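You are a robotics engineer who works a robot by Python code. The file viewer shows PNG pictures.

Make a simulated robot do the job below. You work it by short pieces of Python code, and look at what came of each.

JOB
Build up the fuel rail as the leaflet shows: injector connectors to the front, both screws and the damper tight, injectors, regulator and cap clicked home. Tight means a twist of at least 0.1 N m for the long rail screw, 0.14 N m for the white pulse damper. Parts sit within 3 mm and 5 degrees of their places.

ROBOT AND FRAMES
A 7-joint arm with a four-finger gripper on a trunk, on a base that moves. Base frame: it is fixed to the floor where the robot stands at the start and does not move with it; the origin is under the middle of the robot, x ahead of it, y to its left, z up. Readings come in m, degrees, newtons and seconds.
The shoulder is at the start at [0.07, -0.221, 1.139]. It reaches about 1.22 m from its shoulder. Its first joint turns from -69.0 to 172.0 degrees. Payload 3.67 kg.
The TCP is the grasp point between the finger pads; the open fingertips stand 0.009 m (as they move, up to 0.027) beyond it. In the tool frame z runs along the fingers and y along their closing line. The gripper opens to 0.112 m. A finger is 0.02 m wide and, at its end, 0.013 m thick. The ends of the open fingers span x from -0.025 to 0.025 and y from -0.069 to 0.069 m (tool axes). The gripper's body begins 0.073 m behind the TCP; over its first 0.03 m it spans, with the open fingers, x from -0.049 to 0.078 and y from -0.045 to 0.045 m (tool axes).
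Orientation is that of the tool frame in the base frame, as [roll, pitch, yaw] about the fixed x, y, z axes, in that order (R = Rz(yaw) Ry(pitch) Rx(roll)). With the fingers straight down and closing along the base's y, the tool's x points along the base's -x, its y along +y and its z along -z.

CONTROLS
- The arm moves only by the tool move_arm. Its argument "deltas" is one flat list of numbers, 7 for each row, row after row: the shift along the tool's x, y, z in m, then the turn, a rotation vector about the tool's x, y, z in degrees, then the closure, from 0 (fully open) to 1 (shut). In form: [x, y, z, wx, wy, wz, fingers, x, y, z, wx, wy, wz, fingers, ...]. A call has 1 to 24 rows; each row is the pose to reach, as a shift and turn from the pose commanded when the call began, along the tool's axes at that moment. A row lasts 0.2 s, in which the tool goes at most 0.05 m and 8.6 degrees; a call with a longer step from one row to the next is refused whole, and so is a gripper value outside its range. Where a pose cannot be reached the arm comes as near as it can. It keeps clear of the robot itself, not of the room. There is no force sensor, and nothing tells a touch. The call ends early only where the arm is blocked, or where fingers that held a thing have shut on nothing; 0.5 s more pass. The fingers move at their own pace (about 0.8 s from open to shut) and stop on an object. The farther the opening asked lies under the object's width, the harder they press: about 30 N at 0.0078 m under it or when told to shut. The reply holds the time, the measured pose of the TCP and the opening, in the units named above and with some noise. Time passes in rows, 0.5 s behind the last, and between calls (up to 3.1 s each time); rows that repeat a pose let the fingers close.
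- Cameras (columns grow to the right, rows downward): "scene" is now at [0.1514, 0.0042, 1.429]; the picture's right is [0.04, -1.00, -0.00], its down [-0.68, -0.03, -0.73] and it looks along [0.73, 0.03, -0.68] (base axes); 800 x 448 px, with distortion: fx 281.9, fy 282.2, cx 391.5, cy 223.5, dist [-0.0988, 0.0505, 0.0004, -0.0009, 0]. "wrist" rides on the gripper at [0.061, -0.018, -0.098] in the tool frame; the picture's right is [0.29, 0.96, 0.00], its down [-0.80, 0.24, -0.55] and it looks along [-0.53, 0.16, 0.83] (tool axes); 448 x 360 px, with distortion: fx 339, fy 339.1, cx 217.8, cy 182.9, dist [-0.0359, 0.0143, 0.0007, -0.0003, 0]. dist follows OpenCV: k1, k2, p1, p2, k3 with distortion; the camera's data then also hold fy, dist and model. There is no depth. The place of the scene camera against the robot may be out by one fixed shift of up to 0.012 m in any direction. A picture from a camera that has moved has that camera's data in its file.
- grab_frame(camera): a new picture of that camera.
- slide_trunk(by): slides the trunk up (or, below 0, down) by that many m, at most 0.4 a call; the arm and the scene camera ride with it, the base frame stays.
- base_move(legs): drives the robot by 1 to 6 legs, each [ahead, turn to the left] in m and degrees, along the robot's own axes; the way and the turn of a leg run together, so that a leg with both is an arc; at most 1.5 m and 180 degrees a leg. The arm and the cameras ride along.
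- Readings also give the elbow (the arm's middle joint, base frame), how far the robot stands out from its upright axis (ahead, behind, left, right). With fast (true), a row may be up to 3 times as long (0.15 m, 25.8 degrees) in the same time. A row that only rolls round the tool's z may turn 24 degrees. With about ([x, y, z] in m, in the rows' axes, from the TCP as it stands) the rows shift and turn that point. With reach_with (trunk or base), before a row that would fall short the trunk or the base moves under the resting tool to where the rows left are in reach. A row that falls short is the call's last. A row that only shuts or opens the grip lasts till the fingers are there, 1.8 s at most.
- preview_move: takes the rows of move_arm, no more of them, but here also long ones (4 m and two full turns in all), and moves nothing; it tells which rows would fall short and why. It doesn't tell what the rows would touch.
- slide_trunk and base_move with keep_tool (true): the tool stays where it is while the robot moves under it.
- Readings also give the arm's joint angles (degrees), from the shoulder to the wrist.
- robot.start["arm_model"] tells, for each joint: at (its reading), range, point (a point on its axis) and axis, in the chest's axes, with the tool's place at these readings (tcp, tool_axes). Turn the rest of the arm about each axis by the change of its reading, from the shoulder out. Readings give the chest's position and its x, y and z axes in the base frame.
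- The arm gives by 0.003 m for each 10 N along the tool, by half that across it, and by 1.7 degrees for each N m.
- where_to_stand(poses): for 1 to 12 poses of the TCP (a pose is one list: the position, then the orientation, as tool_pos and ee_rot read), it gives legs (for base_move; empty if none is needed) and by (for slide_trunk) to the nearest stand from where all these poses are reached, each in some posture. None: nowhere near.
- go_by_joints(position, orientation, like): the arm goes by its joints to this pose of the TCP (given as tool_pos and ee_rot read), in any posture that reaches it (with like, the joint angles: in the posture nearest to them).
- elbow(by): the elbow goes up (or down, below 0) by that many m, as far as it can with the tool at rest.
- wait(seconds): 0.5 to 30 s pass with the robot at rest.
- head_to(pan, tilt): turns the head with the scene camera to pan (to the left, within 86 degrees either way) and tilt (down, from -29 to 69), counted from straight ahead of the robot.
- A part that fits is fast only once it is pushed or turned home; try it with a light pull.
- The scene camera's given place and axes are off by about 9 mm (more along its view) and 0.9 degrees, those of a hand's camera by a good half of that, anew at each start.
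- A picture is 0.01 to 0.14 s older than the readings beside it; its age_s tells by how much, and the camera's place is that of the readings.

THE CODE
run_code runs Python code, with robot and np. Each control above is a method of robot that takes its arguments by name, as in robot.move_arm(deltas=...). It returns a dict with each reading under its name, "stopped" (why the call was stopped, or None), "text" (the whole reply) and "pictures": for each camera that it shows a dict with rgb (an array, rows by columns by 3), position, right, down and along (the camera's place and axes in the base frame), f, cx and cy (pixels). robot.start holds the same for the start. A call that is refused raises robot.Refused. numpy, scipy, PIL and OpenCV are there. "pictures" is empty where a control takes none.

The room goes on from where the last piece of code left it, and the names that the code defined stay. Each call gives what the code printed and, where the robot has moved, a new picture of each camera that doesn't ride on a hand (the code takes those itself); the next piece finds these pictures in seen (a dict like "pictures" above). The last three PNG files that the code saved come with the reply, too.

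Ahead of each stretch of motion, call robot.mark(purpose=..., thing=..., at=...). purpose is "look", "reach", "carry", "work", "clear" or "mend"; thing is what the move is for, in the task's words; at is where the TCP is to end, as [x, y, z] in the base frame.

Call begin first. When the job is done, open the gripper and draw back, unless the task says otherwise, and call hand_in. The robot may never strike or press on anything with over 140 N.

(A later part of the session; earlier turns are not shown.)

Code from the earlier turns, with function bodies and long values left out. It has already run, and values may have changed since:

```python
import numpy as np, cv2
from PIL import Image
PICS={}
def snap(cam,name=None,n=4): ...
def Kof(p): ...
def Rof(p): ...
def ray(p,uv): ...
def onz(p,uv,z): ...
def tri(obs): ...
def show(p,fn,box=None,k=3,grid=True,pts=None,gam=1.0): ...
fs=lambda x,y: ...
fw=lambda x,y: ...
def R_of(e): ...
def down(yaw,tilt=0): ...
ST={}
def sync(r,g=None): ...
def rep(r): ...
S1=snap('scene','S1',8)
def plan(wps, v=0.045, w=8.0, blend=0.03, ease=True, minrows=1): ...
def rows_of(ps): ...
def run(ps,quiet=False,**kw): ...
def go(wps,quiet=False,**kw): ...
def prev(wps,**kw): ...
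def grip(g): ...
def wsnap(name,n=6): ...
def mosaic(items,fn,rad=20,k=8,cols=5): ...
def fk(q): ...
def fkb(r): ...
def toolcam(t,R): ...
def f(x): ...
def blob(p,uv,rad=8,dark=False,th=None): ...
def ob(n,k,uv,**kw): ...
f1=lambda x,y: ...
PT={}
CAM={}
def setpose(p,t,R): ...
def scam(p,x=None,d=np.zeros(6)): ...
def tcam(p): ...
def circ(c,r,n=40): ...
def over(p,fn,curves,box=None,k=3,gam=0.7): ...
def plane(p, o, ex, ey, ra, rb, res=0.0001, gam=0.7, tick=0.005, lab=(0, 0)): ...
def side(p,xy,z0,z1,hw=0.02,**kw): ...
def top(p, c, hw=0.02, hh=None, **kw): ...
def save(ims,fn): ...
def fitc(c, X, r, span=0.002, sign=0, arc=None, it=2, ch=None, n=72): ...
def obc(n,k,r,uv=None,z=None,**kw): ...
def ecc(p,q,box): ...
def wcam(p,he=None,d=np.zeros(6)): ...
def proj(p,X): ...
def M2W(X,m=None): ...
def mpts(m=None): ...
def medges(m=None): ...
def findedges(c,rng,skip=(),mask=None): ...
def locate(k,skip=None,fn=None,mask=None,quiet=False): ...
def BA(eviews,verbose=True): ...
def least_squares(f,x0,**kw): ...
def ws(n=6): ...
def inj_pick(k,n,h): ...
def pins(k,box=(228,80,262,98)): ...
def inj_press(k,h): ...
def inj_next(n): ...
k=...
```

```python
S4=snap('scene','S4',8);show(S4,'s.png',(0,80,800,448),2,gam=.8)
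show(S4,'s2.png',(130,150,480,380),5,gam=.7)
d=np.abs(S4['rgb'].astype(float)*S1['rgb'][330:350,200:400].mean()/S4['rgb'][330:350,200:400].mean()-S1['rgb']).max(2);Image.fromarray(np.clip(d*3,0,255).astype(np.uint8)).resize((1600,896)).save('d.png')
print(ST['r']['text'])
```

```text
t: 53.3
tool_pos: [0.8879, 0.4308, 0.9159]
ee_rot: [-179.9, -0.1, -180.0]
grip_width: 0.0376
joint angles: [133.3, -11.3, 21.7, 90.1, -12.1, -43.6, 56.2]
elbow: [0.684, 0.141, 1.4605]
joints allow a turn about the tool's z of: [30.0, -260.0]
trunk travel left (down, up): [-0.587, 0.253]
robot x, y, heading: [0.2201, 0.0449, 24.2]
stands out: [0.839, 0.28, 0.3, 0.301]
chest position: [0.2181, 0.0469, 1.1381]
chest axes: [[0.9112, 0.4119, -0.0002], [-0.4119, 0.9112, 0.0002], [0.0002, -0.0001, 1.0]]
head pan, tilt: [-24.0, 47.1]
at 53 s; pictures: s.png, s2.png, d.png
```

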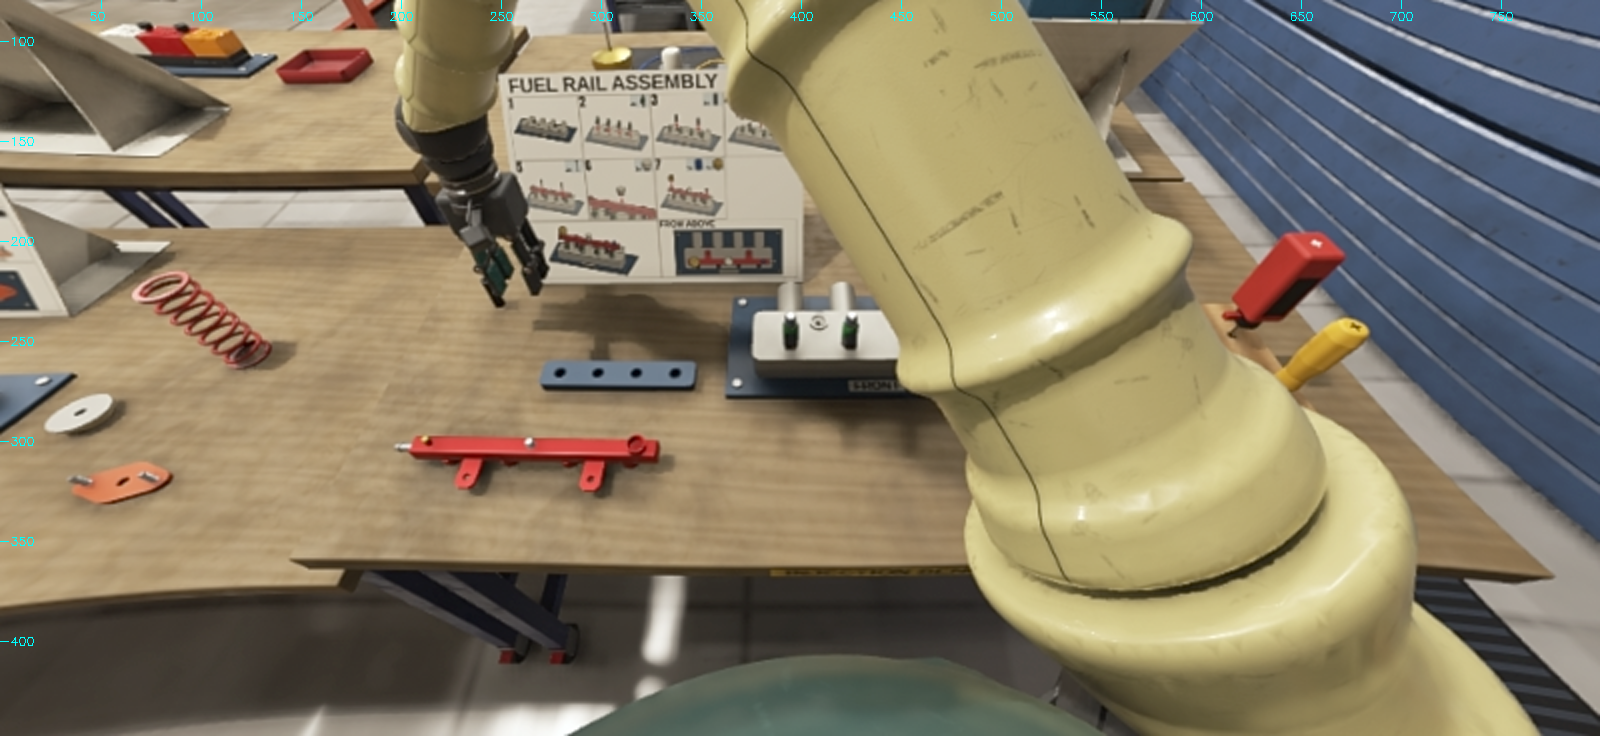

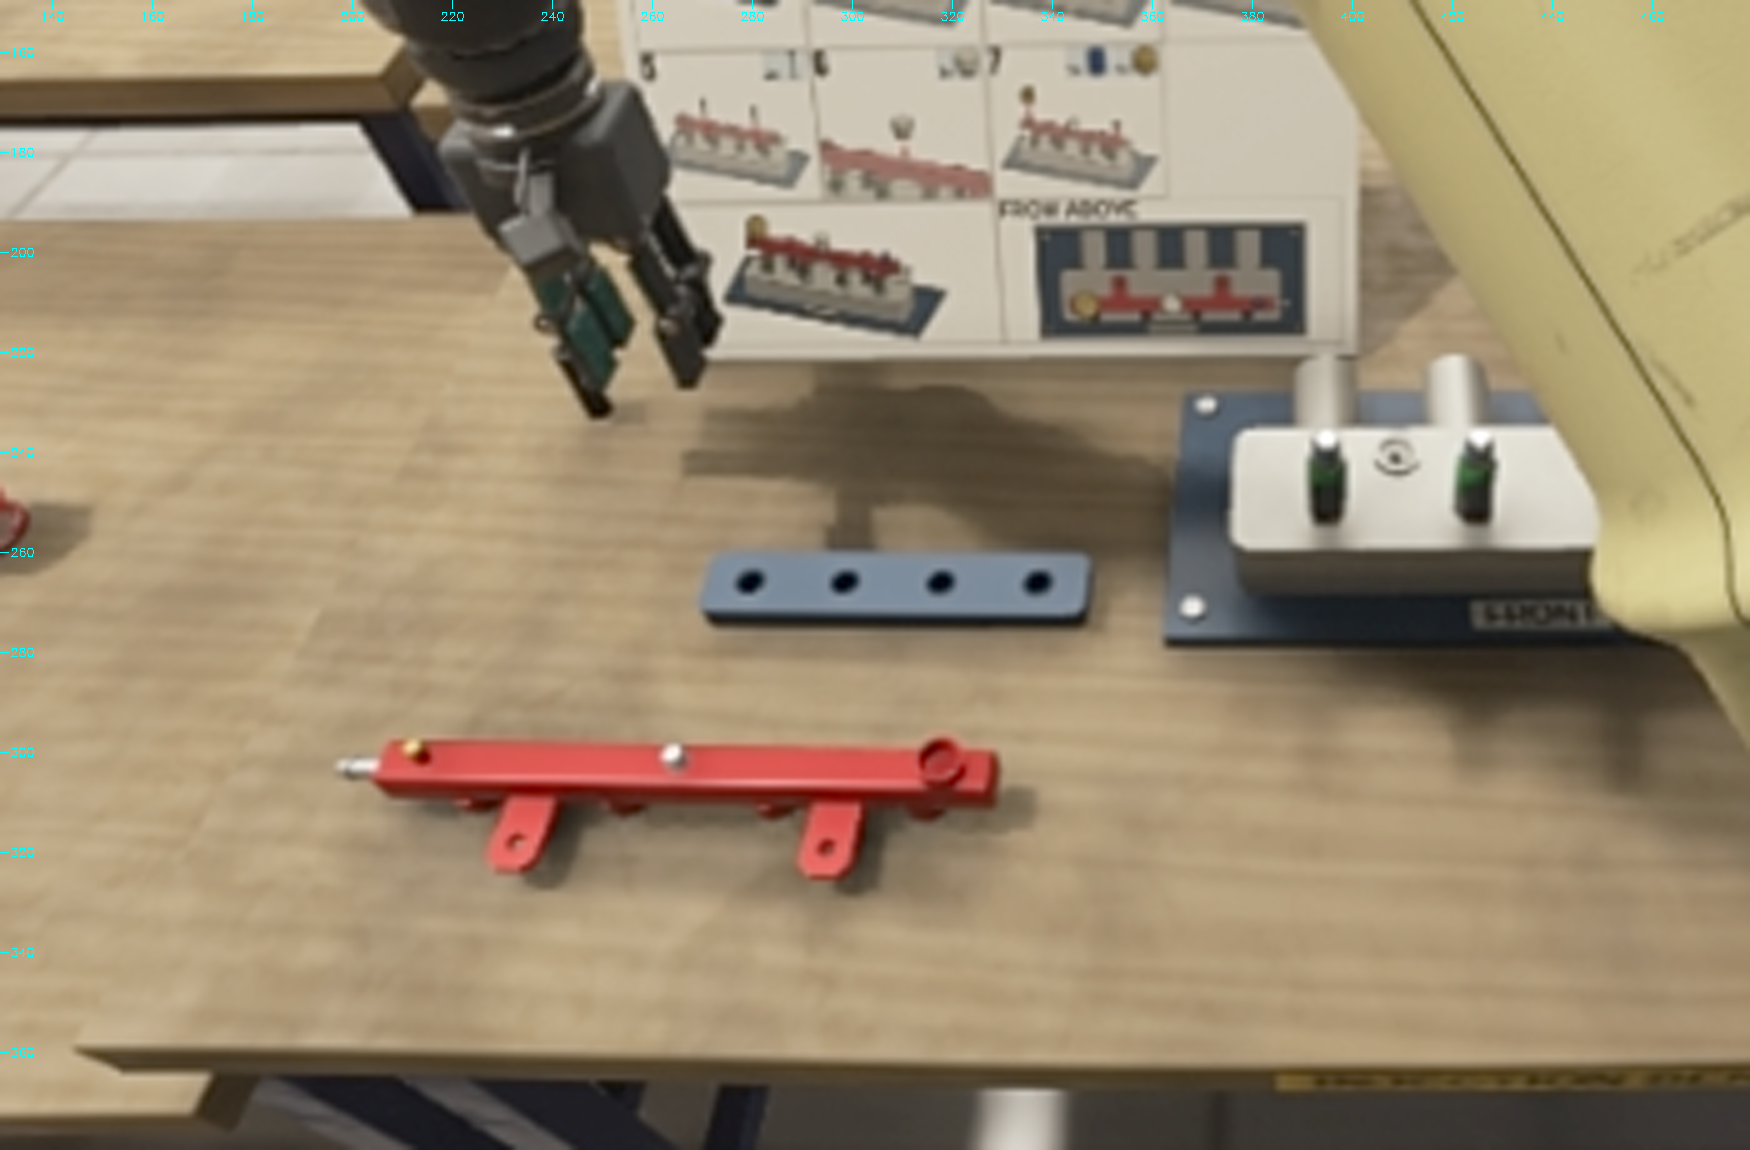

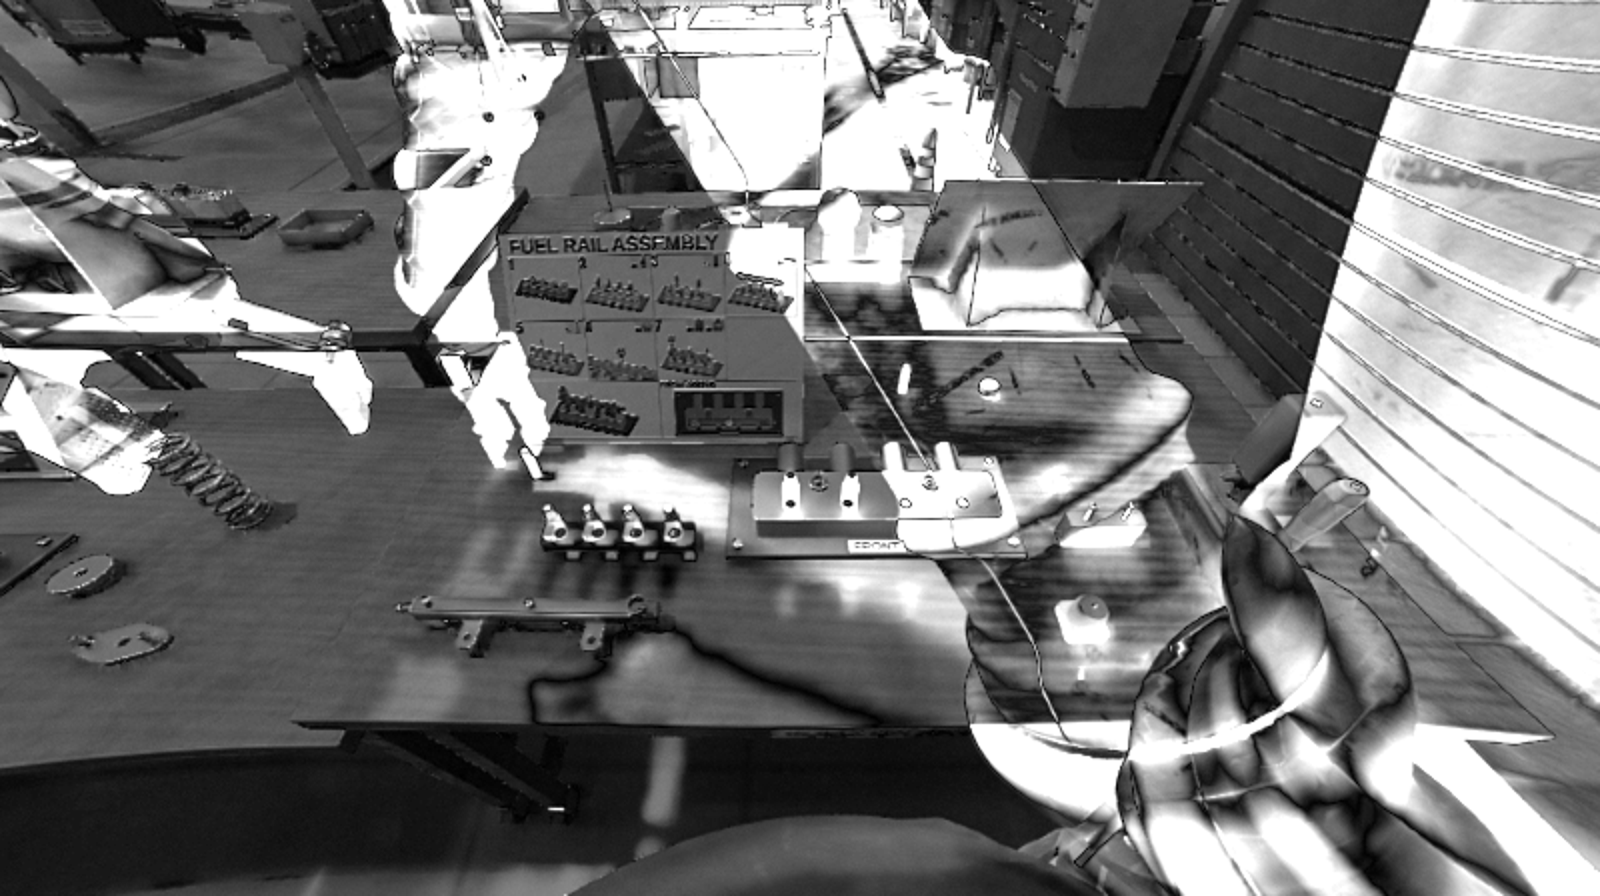

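```python
show(S4,'s.png',(230,205,280,245),20,gam=.5)
cs=dict(CAM['S1']);cs['rgb']=S4['rgb'];print(ecc(S1,S4,(190,290,340,330)))
X=onz(cs,(249.5,231),0.821);print(X,onz(cs,(267.7,237),0.821))
over(wcam(PICS[k]),'w.png',[circ(X,.007),circ(X+[0,0,.051],.007)],box=(230,80,400,240),k=6,gam=.5)
```

```text
(array([-0.4946, -0.1858], dtype=float32), 0.898)
[0.9098 0.4969 0.821 ] [0.8869 0.4339 0.821 ]
at 53 s; pictures: s.png, w.png
```

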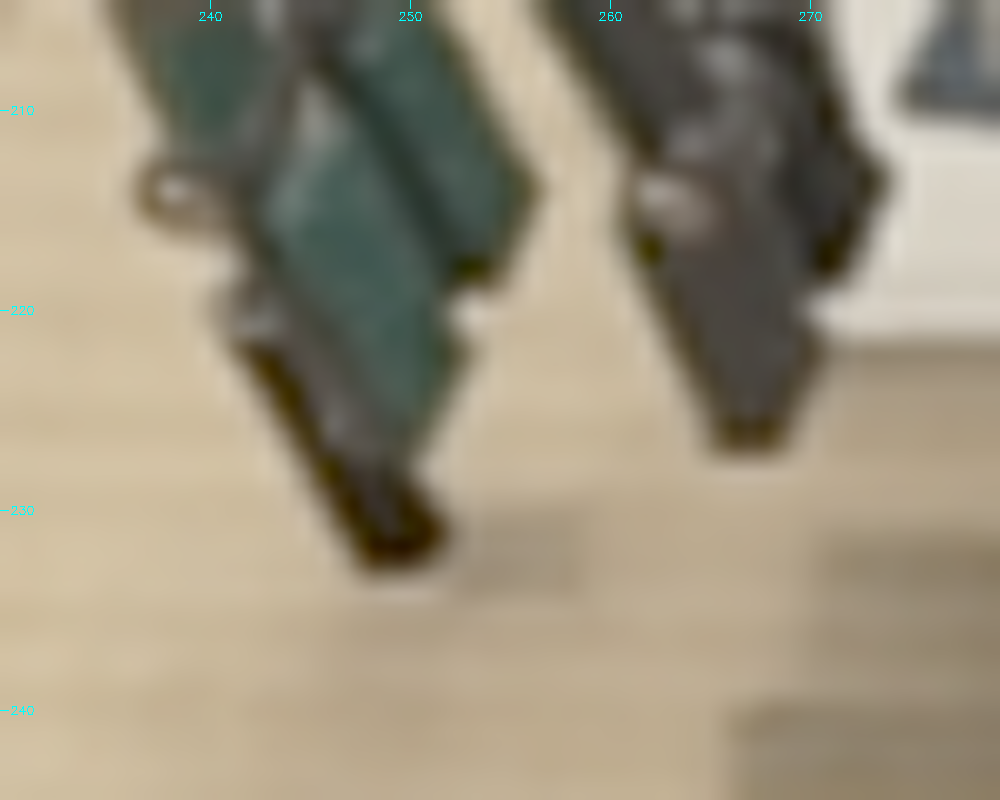

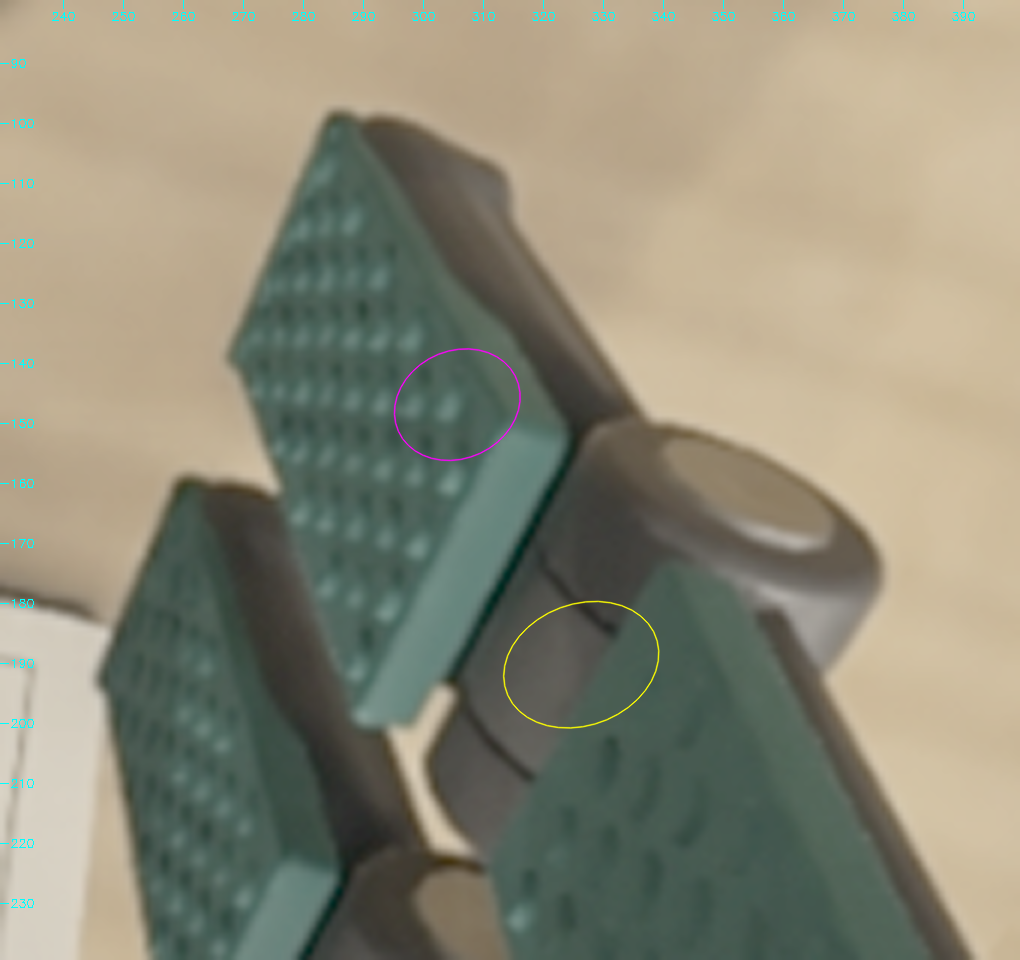

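```python
I=np.array([0.909,0.4945,0.872])
robot.mark(purpose='reach',thing='spacer',at=[I[0],I[1],0.871])
wp=[([I[0],I[1],0.915],None,None)];prev(wp)
r=go(wp,v=0.025)
k=ws();over(wcam(PICS[k]),'w.png',[circ(I,.007),circ(I-[0,0,.051],.007)])
```

```text
3 every row is in reach
t 54.5 pos [0.9072 0.4917 0.9151] rot [-179.7, -0.2, 180.0] w 0.0376 stop None q [128.6, -14.7, 21.9, 79.0, -11.1, -49.5, 56.5]
   meas-cmd mm [-1.8 -2.8  0.1] deg [ 0.3  0.2 -0. ]
at 54 s; pictures: scene, w.png
```

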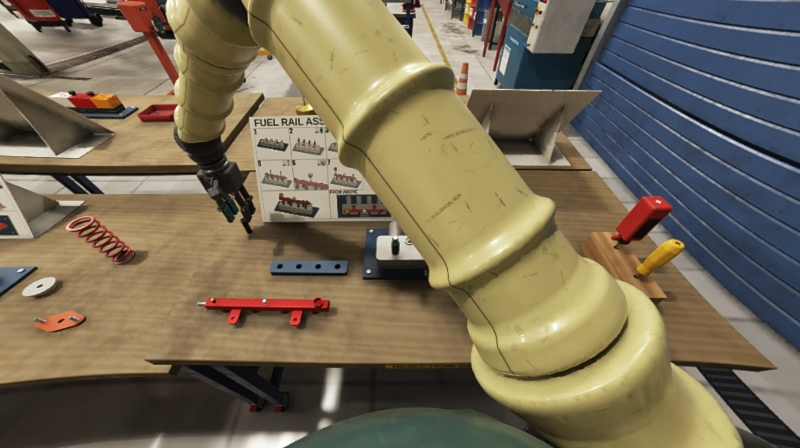

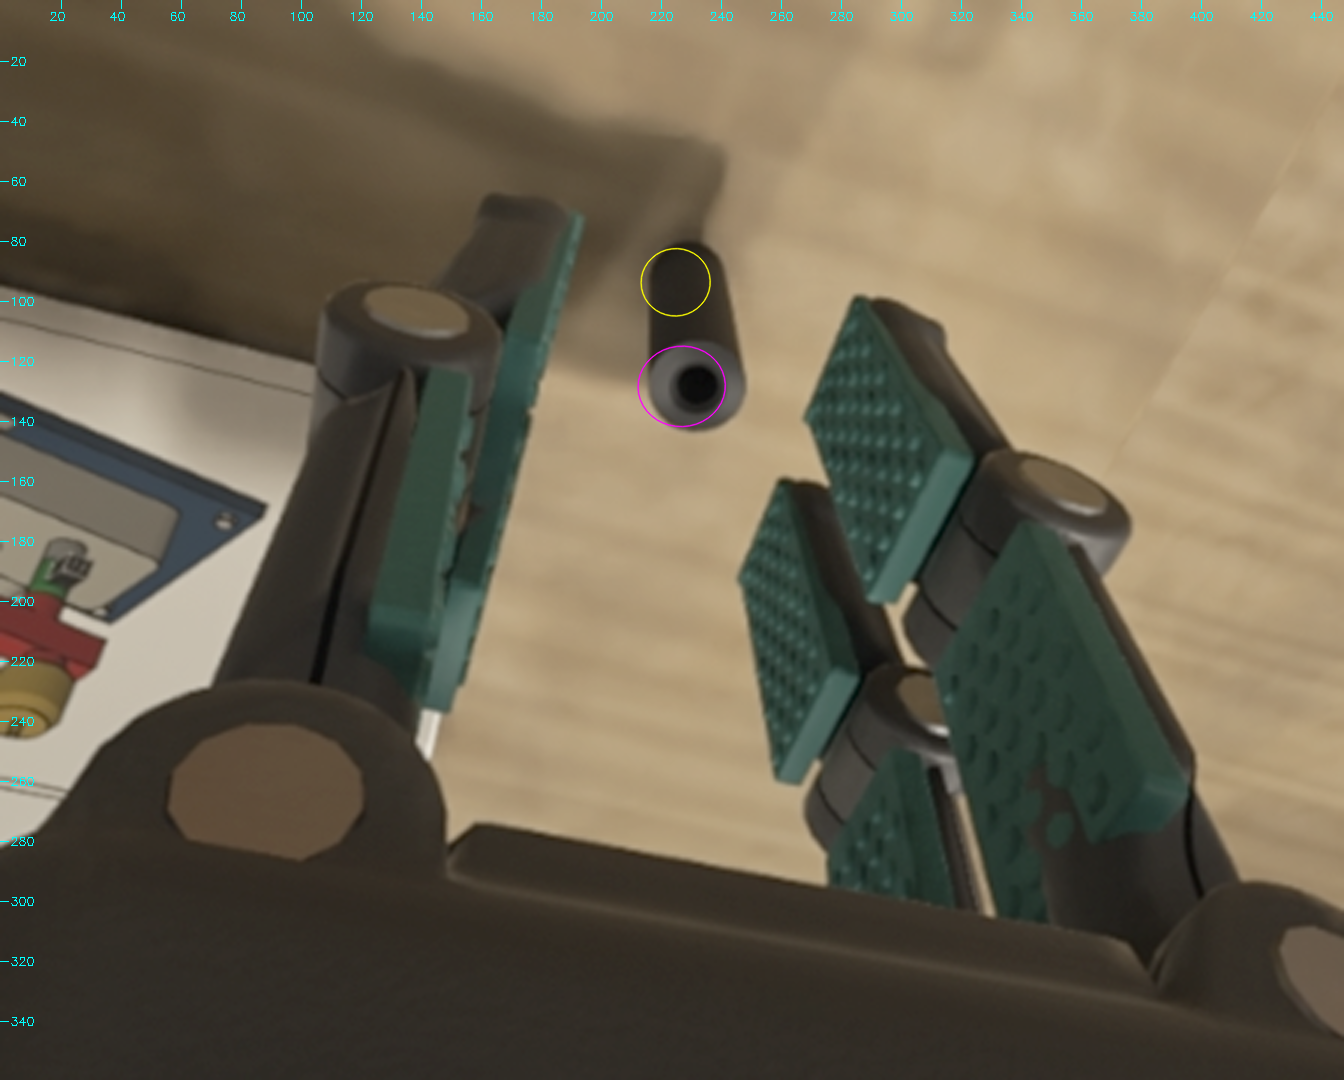

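```python
p=PICS[k];c=wcam(p);X,rr,q=fitc(c,onz(c,fw(697,385),0.872),.0033,sign=1,span=.001);print(X,rr,q,fitc(c,X,.0077,sign=1,span=.001,arc=(-90,90)),fitc(c,[X[0],X[1],.821],.0075,sign=1,span=.0015,arc=(100,280)))
d=X-p['tp'];print(d)
g=np.array([ST['p'][0]+d[0],ST['p'][1]+d[1]-0.0004,0.8718])
r=go([(g,None,0.72)],v=0.016)
k=ws();T=tcam(PICS[k]);over(T,'w.png',[circ([0,0,0],.0077),circ([0,0,.051],.0077)]);print(fitc(T,[0,0,0],.0033,sign=1,span=.0018,it=3))
```

```text
[0.9079 0.4968 0.872 ] 0.0033241068872395542 0.9861111111111112 (array([0.9083, 0.4969, 0.872 ]), np.float64(0.007949607152630609), np.float64(0.9722222222222222)) (array([0.9076, 0.4966, 0.821 ]), np.float64(0.0077145631139366976), np.float64(0.9861111111111112))
[ 0.0007  0.0051 -0.0431]
t 55.7 pos [0.9089 0.4973 0.8735] rot [-179.8, -0.1, 180.0] w 0.0324 stop None q [124.7, -14.7, 22.2, 77.8, -14.0, -47.4, 58.4]
   meas-cmd mm [-0.7782 -1.8634  1.7   ] deg [ 0.2  0.1 -0. ]
(array([ 0.0009, -0.0004,  0.    ]), np.float64(0.004467174031772265), np.float64(0.8611111111111112))
at 56 s; pictures: scene, w.png
```

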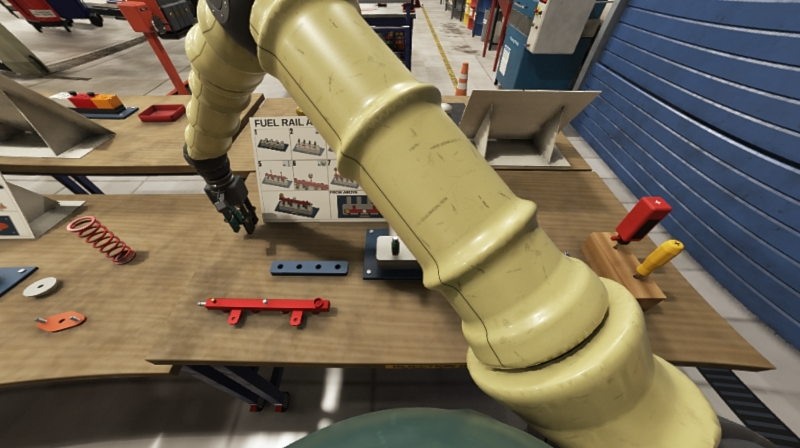

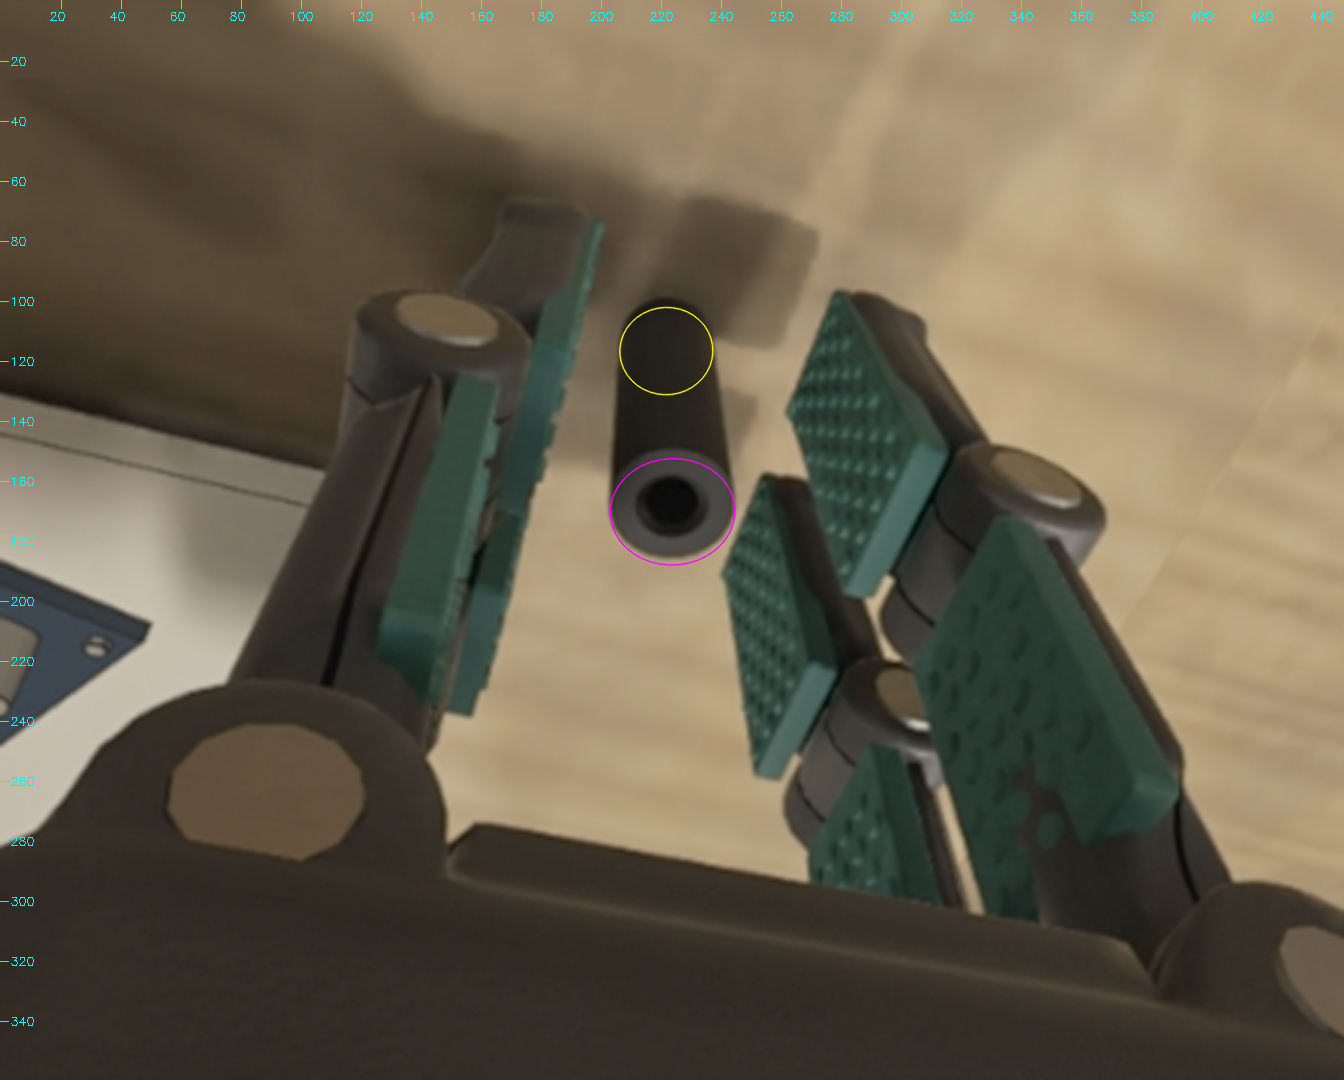

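```python
r=grip(1.0);kS=ws();T=tcam(PICS[kS]);over(T,'w.png',[circ([0,0,0.0015],.0077),circ([0,0,.0525],.0077)],box=(160,70,300,210),k=6,gam=.5)
B1=M2W([0.032,0.072,0]);B2=M2W([0.032,-0.072,0]);print(B1,B2)
save([top(CAM['W6'],B2,.016),top(CAM['W28'],B2,.016),top(CAM['W22'],B1,.016),top(CAM['W34'],B1,.016),top(CAM['W22'],B2,.016)],'a.png')
u=np.array([0,0,.005])
save([top(CAM['W6'],B2+u,.016),top(CAM['W28'],B2+u,.016),top(CAM['W22'],B1+u,.016),top(CAM['W34'],B1+u,.016),top(CAM['W22'],B2+u,.016)],'b.png')
```

```text
t 56.2 pos [0.9092 0.4971 0.8731] rot [-179.8, -0.2, 180.0] w 0.0121 stop None q [124.7, -14.7, 22.2, 77.8, -14.0, -47.3, 58.4]
   meas-cmd mm [-0.4782 -2.0634  1.3   ] deg [ 0.2  0.2 -0. ]
[0.8319 0.0319 0.8699] [ 0.8326 -0.1121  0.8699]
at 56 s; pictures: scene, w.png, a.png, b.png
```

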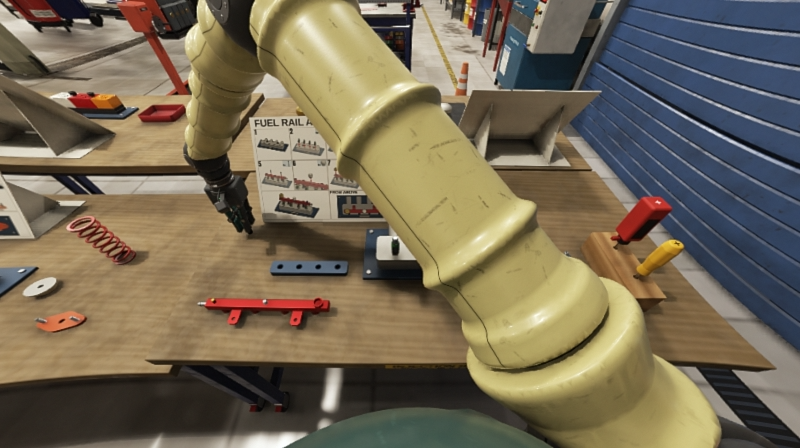

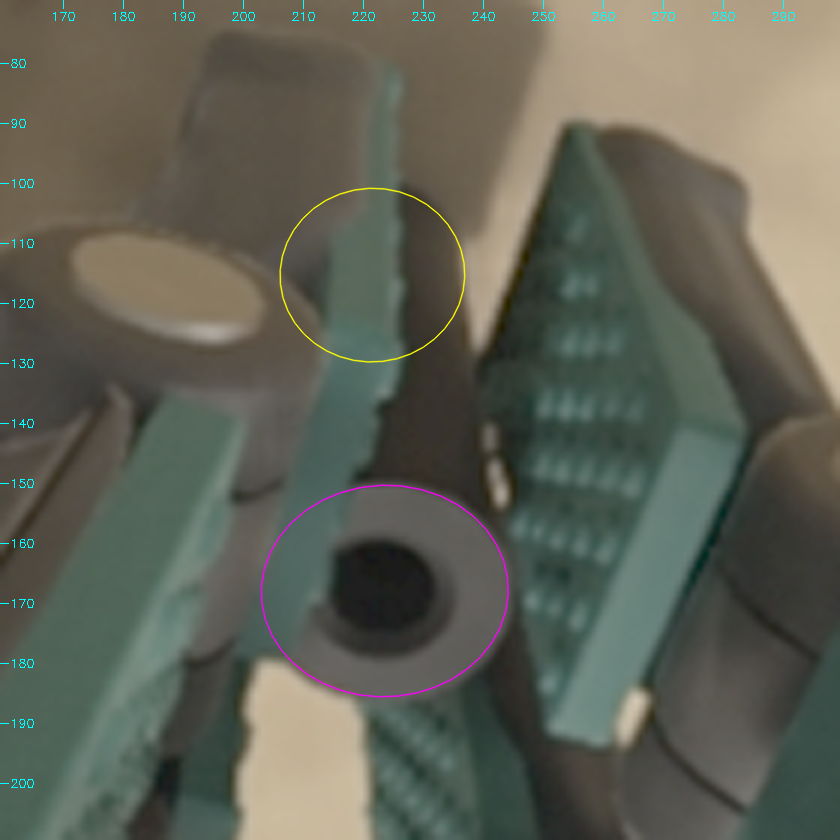

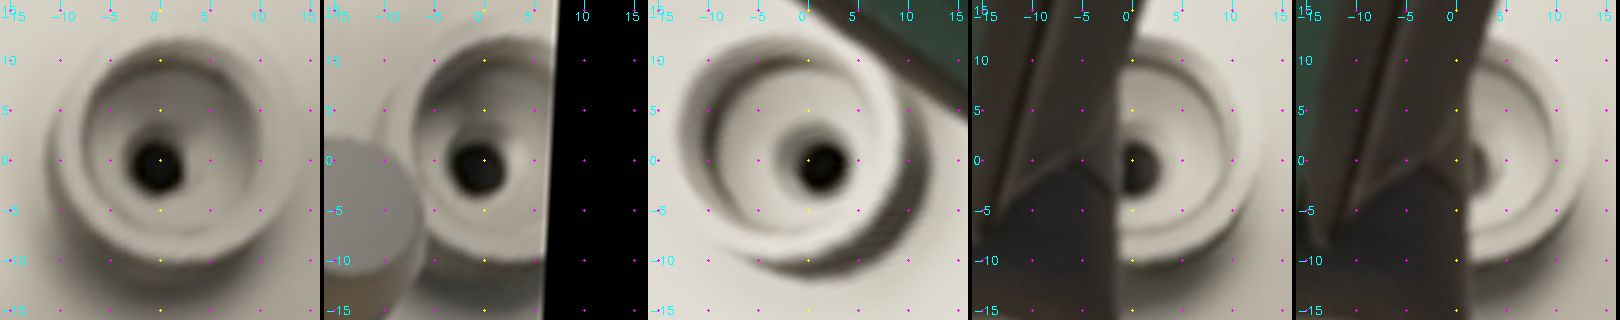

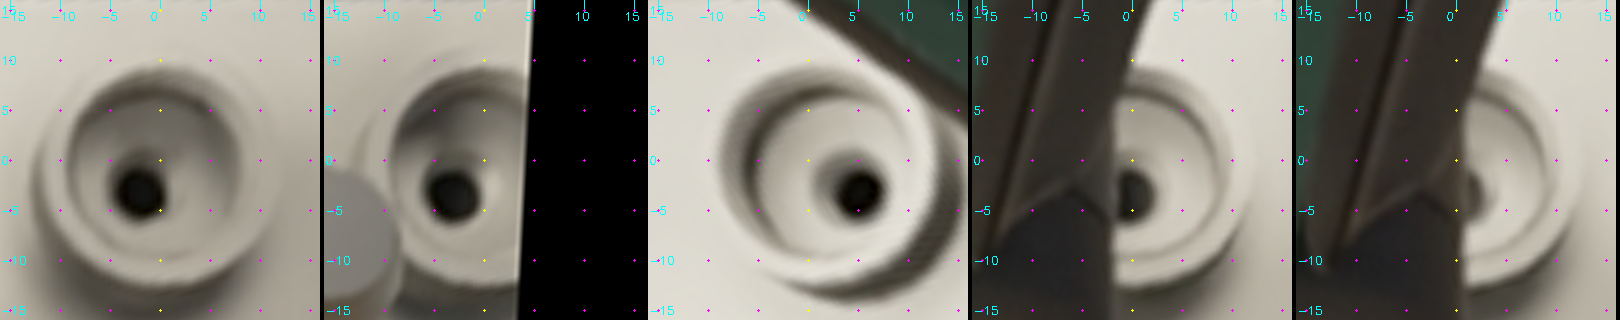

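```python
robot.mark(purpose='carry',thing='spacer',at=[B1[0],B1[1],0.9224])
ST['p']=ST['p']+[-0.0002,-0.0012,0.0005]
p=ST['p'].copy()
r=go([([p[0]-0.003,p[1]-0.01,0.95],None,None,0.03),([B1[0],B1[1],0.972],None,None),([B1[0],B1[1],0.936],None,None,0.018)],blend=0.025)
k=ws();c=locate(k);over(c,'w.png',[circ(B1+[0,0,.0035],.0095),circ(PT['h1']+[0,0,.054],.0046),circ(PT['h2']+[0,0,.054],.0046)]);print(B1-c['ep'],ecc(PICS[kS],PICS[k],(212,150,245,186)))
```

```text
t 59.8 pos [0.8319 0.0296 0.9344] rot [-180.0, 0.0, 179.9] w 0.0121 stop None q [153.6, 12.1, 0.6, 130.7, -27.4, -24.9, 44.5]
   meas-cmd mm [-0.0385 -2.3332 -1.6   ] deg [ 0.  -0.   0.1]
W42 n 40 / 40 {'b': 16, 'e': 16, 'f': 8} rms 0.11 TCP [0.8313 0.0299 0.9356] rot [-179.98   -0.08 -179.9 ] est-read [-0.6  0.3  1.2] est-cmd [-0.7 -2.1 -0.4]
[ 0.0007  0.0021 -0.0657] (array([0.2627, 0.6705], dtype=float32), 0.832)
at 60 s; pictures: scene, w.png
```

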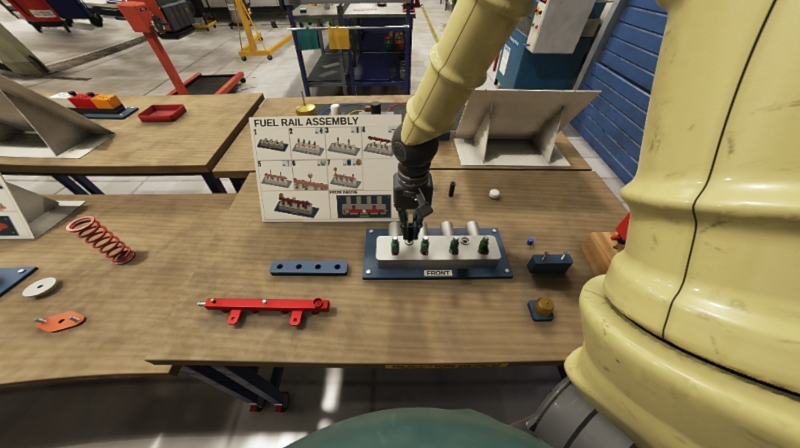

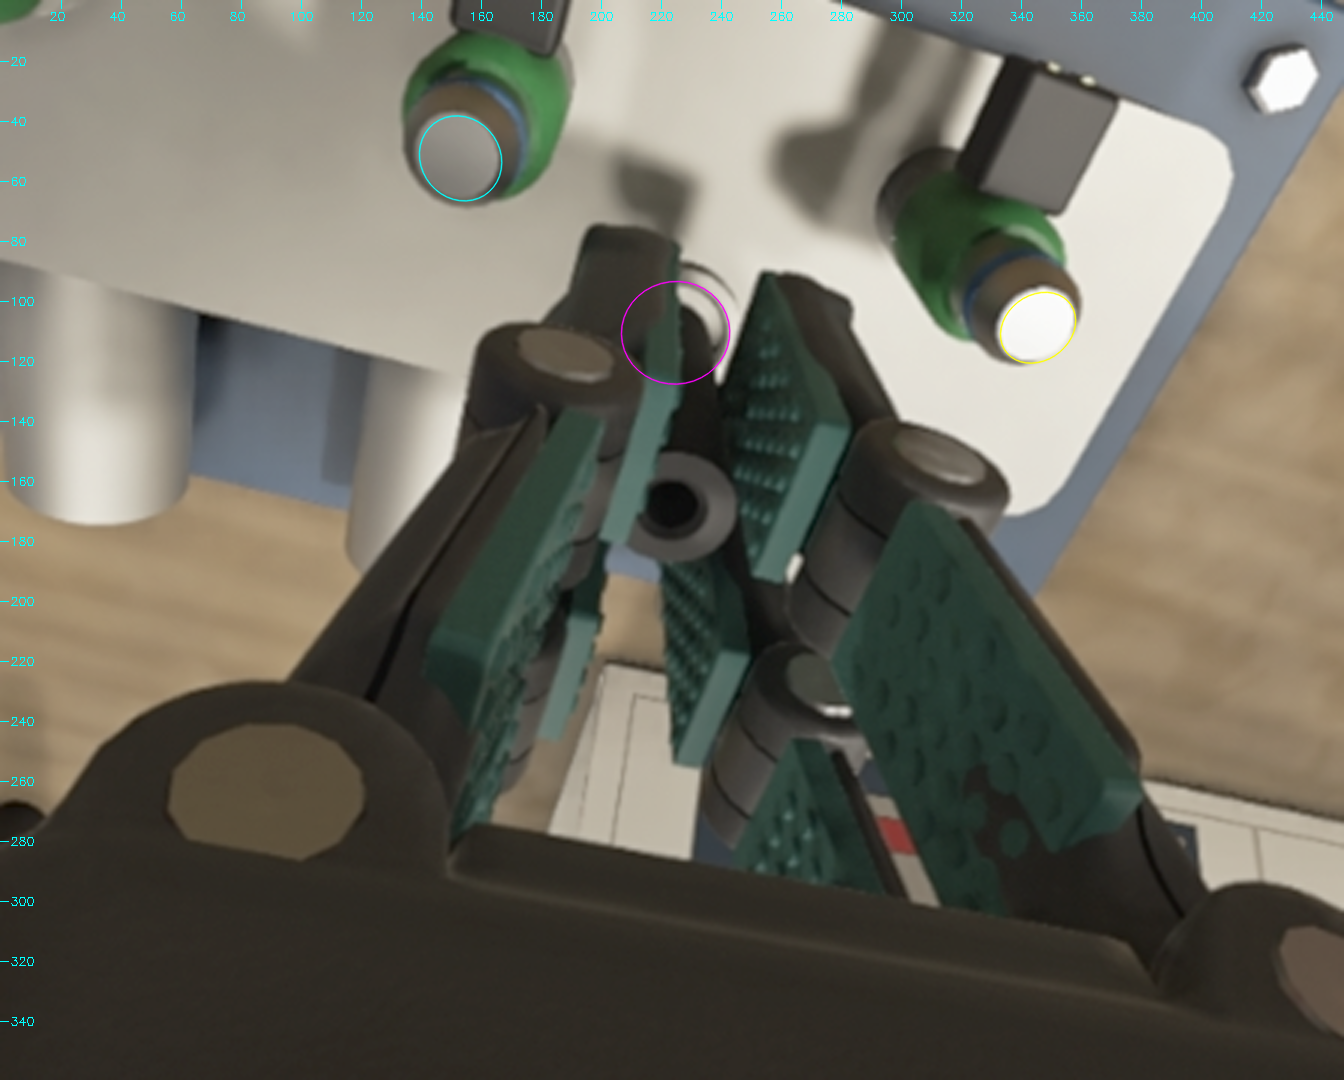

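```python
ST['p']=c['ep'].copy();k0=k
r=go([([B1[0],B1[1],0.930],None,None),([B1[0],B1[1],0.9205],None,None)],v=0.004,blend=0)
k=ws();c=locate(k);over(c,'w.png',[circ(B1+[0,0,.0035],.0095),circ(PT['h1']+[0,0,.054],.0046),circ(PT['h2']+[0,0,.054],.0046),circ(B1+[0,0,.051],.0078)]);print(B1-c['ep'],ecc(PICS[k0],PICS[k],(212,150,245,186)))
cs=dict(CAM['S1']);S5=snap('scene','S5',8);cs['rgb']=S5['rgb'];show(S5,'s.png',(435,170,515,210),16)
for n,a,b in [('s2',fs(984,328),f1(1093,52)),('dam',fs(1128,360),f1(1258,87))]: print(n,tri([(CAM['S0'],a),(CAM['S1'],b)]),onz(CAM['S1'],b,.872))
```

```text
t 61.0 pos [0.832  0.0332 0.9249] rot [-179.9, 0.1, 179.9] w 0.0121 stop None q [152.2, 11.6, 0.6, 130.5, -27.4, -23.8, 44.7]
   meas-cmd mm [0.0615 1.2668 4.4   ] deg [ 0.1 -0.1  0.1]
W43 n 35 / 36 {'b': 14, 'e': 16, 'f': 5} rms 0.12 TCP [0.8319 0.0326 0.9255] rot [-179.81    0.1  -179.99] est-read [-0.1 -0.6  0.6] est-cmd [-0.1  0.6  5. ]
[ 0.0001 -0.0006 -0.0556] (array([-0.0206,  0.0448], dtype=float32), 0.998)
s2 (array([ 1.0699, -0.1156,  0.8695]), array([0.0004, 0.0004])) [ 1.0672 -0.1152  0.872 ]
dam (array([ 1.0582, -0.2521,  0.8449]), array([0.0005, 0.0005])) [ 1.026  -0.2367  0.872 ]
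at 61 s; pictures: scene, w.png, s.png
```

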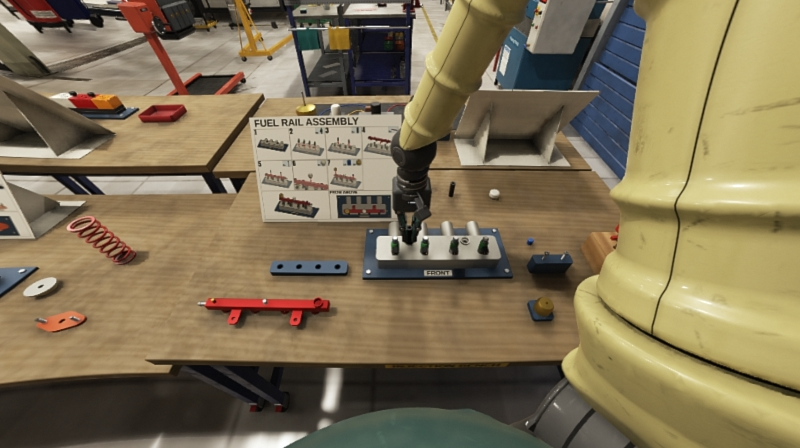

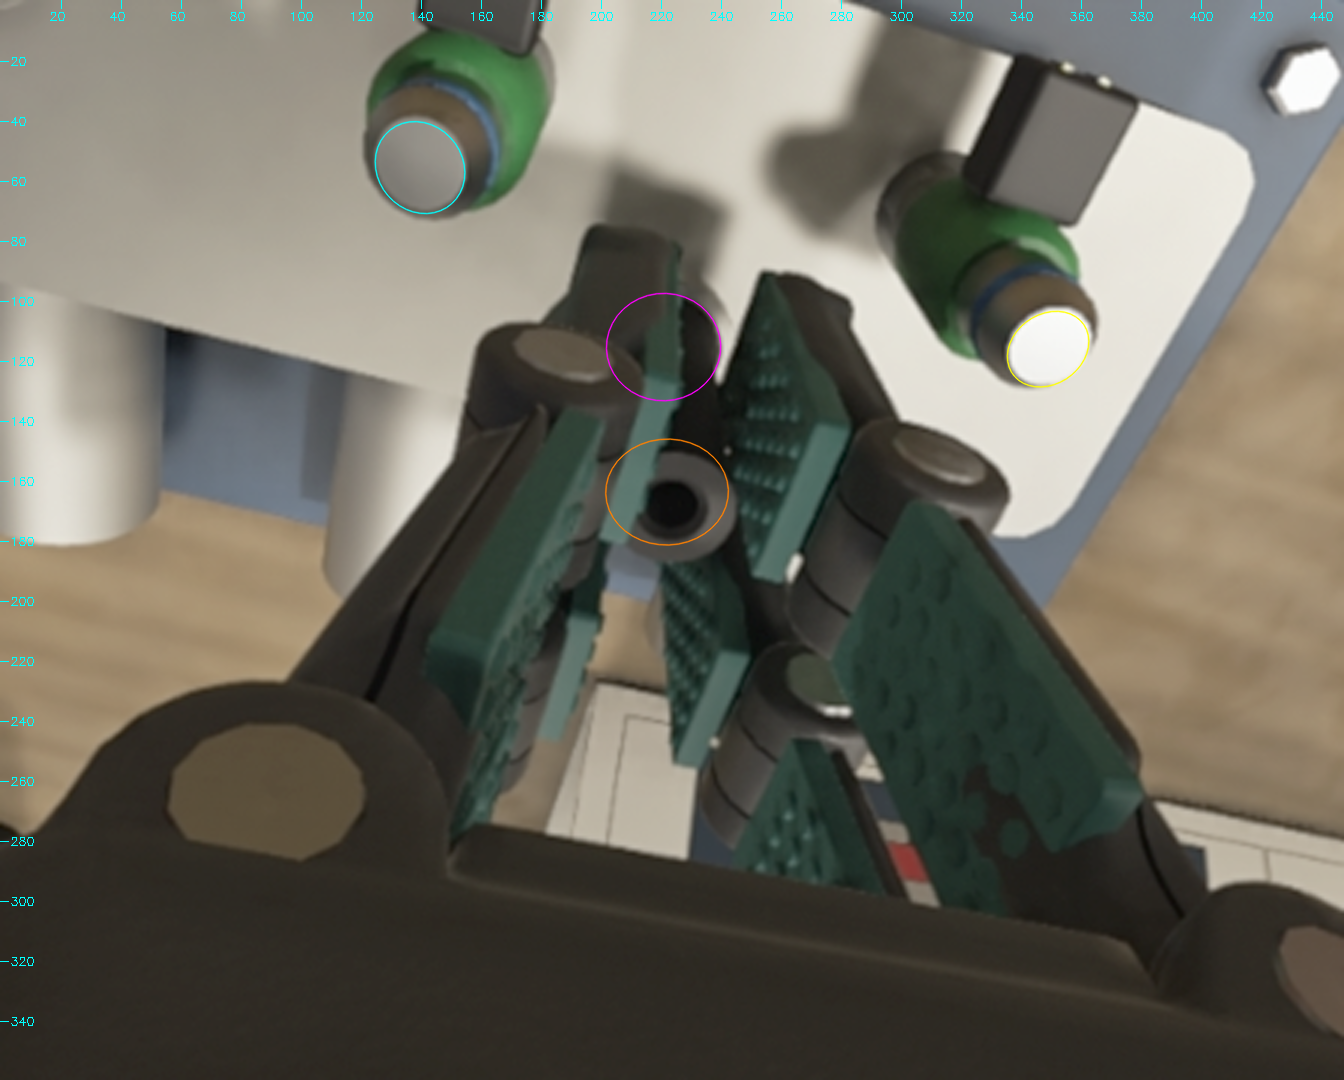

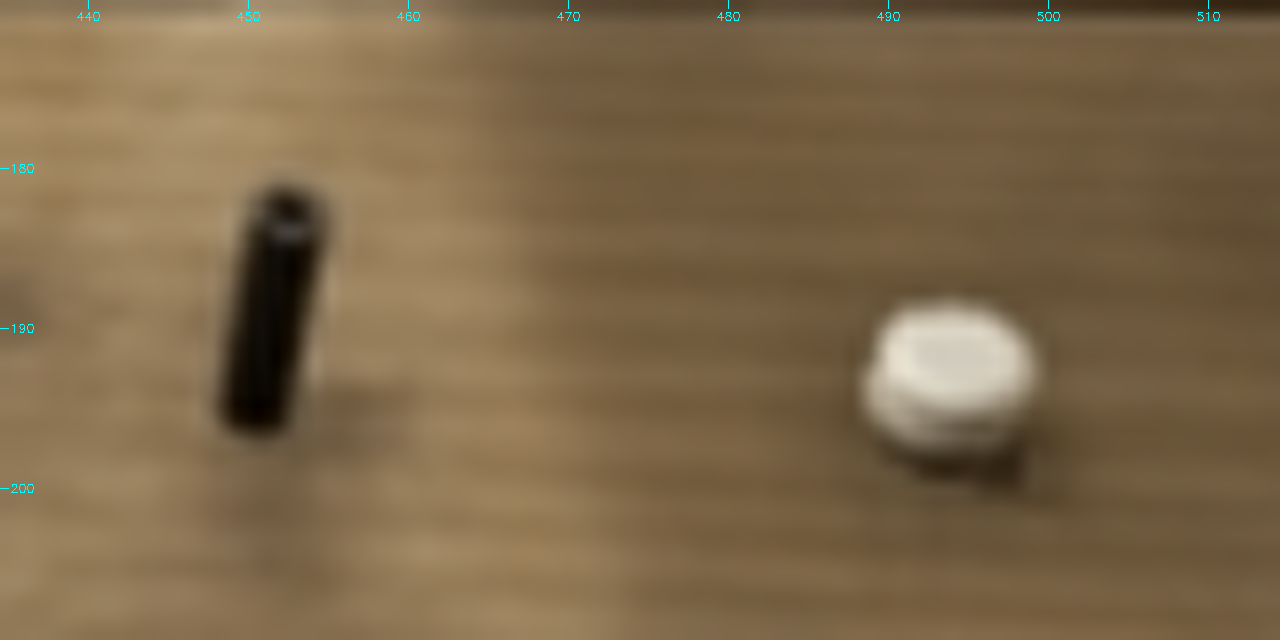

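```python
robot.mark(purpose='clear',thing='spacer',at=[B1[0],B1[1],0.97])
r=run([(np.array([B1[0],B1[1]-0.0003,0.9245]),ST['R'],0.78)])
k=ws();c=locate(k)
for z in (.052,.053,.054): print(fitc(c,B1+[0,0,z],.0045,sign=1,span=.0007,it=3,arc=(-100,100)))
print(B1)
over(c,'w.png',[circ(B1+[0,0,.0035],.0095),circ(B1,.012),circ(B1+[0,0,.0035],.0078),circ(B1+[0,0,.053],.0078)],box=(160,70,300,210),k=7,gam=.5)
```

```text
t 62.0 pos [0.8327 0.0332 0.9249] rot [-179.9, 0.0, 179.9] w 0.0247 stop None q [152.2, 11.5, 0.6, 130.6, -27.3, -23.7, 44.7]
   meas-cmd mm [0.7615 1.5668 0.4   ] deg [0.1 0.  0.1]
W44 n 35 / 37 {'b': 14, 'e': 16, 'f': 5} rms 0.13 TCP [0.8323 0.0322 0.925 ] rot [-179.77   -0.02 -179.98] est-read [-0.4 -1.   0.1] est-cmd [0.4 0.6 0.5]
(array([0.8316, 0.032 , 0.9219]), np.float64(0.004589237100097801), np.float64(0.4861111111111111))
(array([0.833 , 0.0324, 0.9229]), np.float64(0.004618939486570859), np.float64(1.0))
(array([0.8324, 0.0322, 0.9239]), np.float64(0.004576775905259209), np.float64(1.0))
[0.8319 0.0319 0.8699]
at 62 s; pictures: scene, w.png
```

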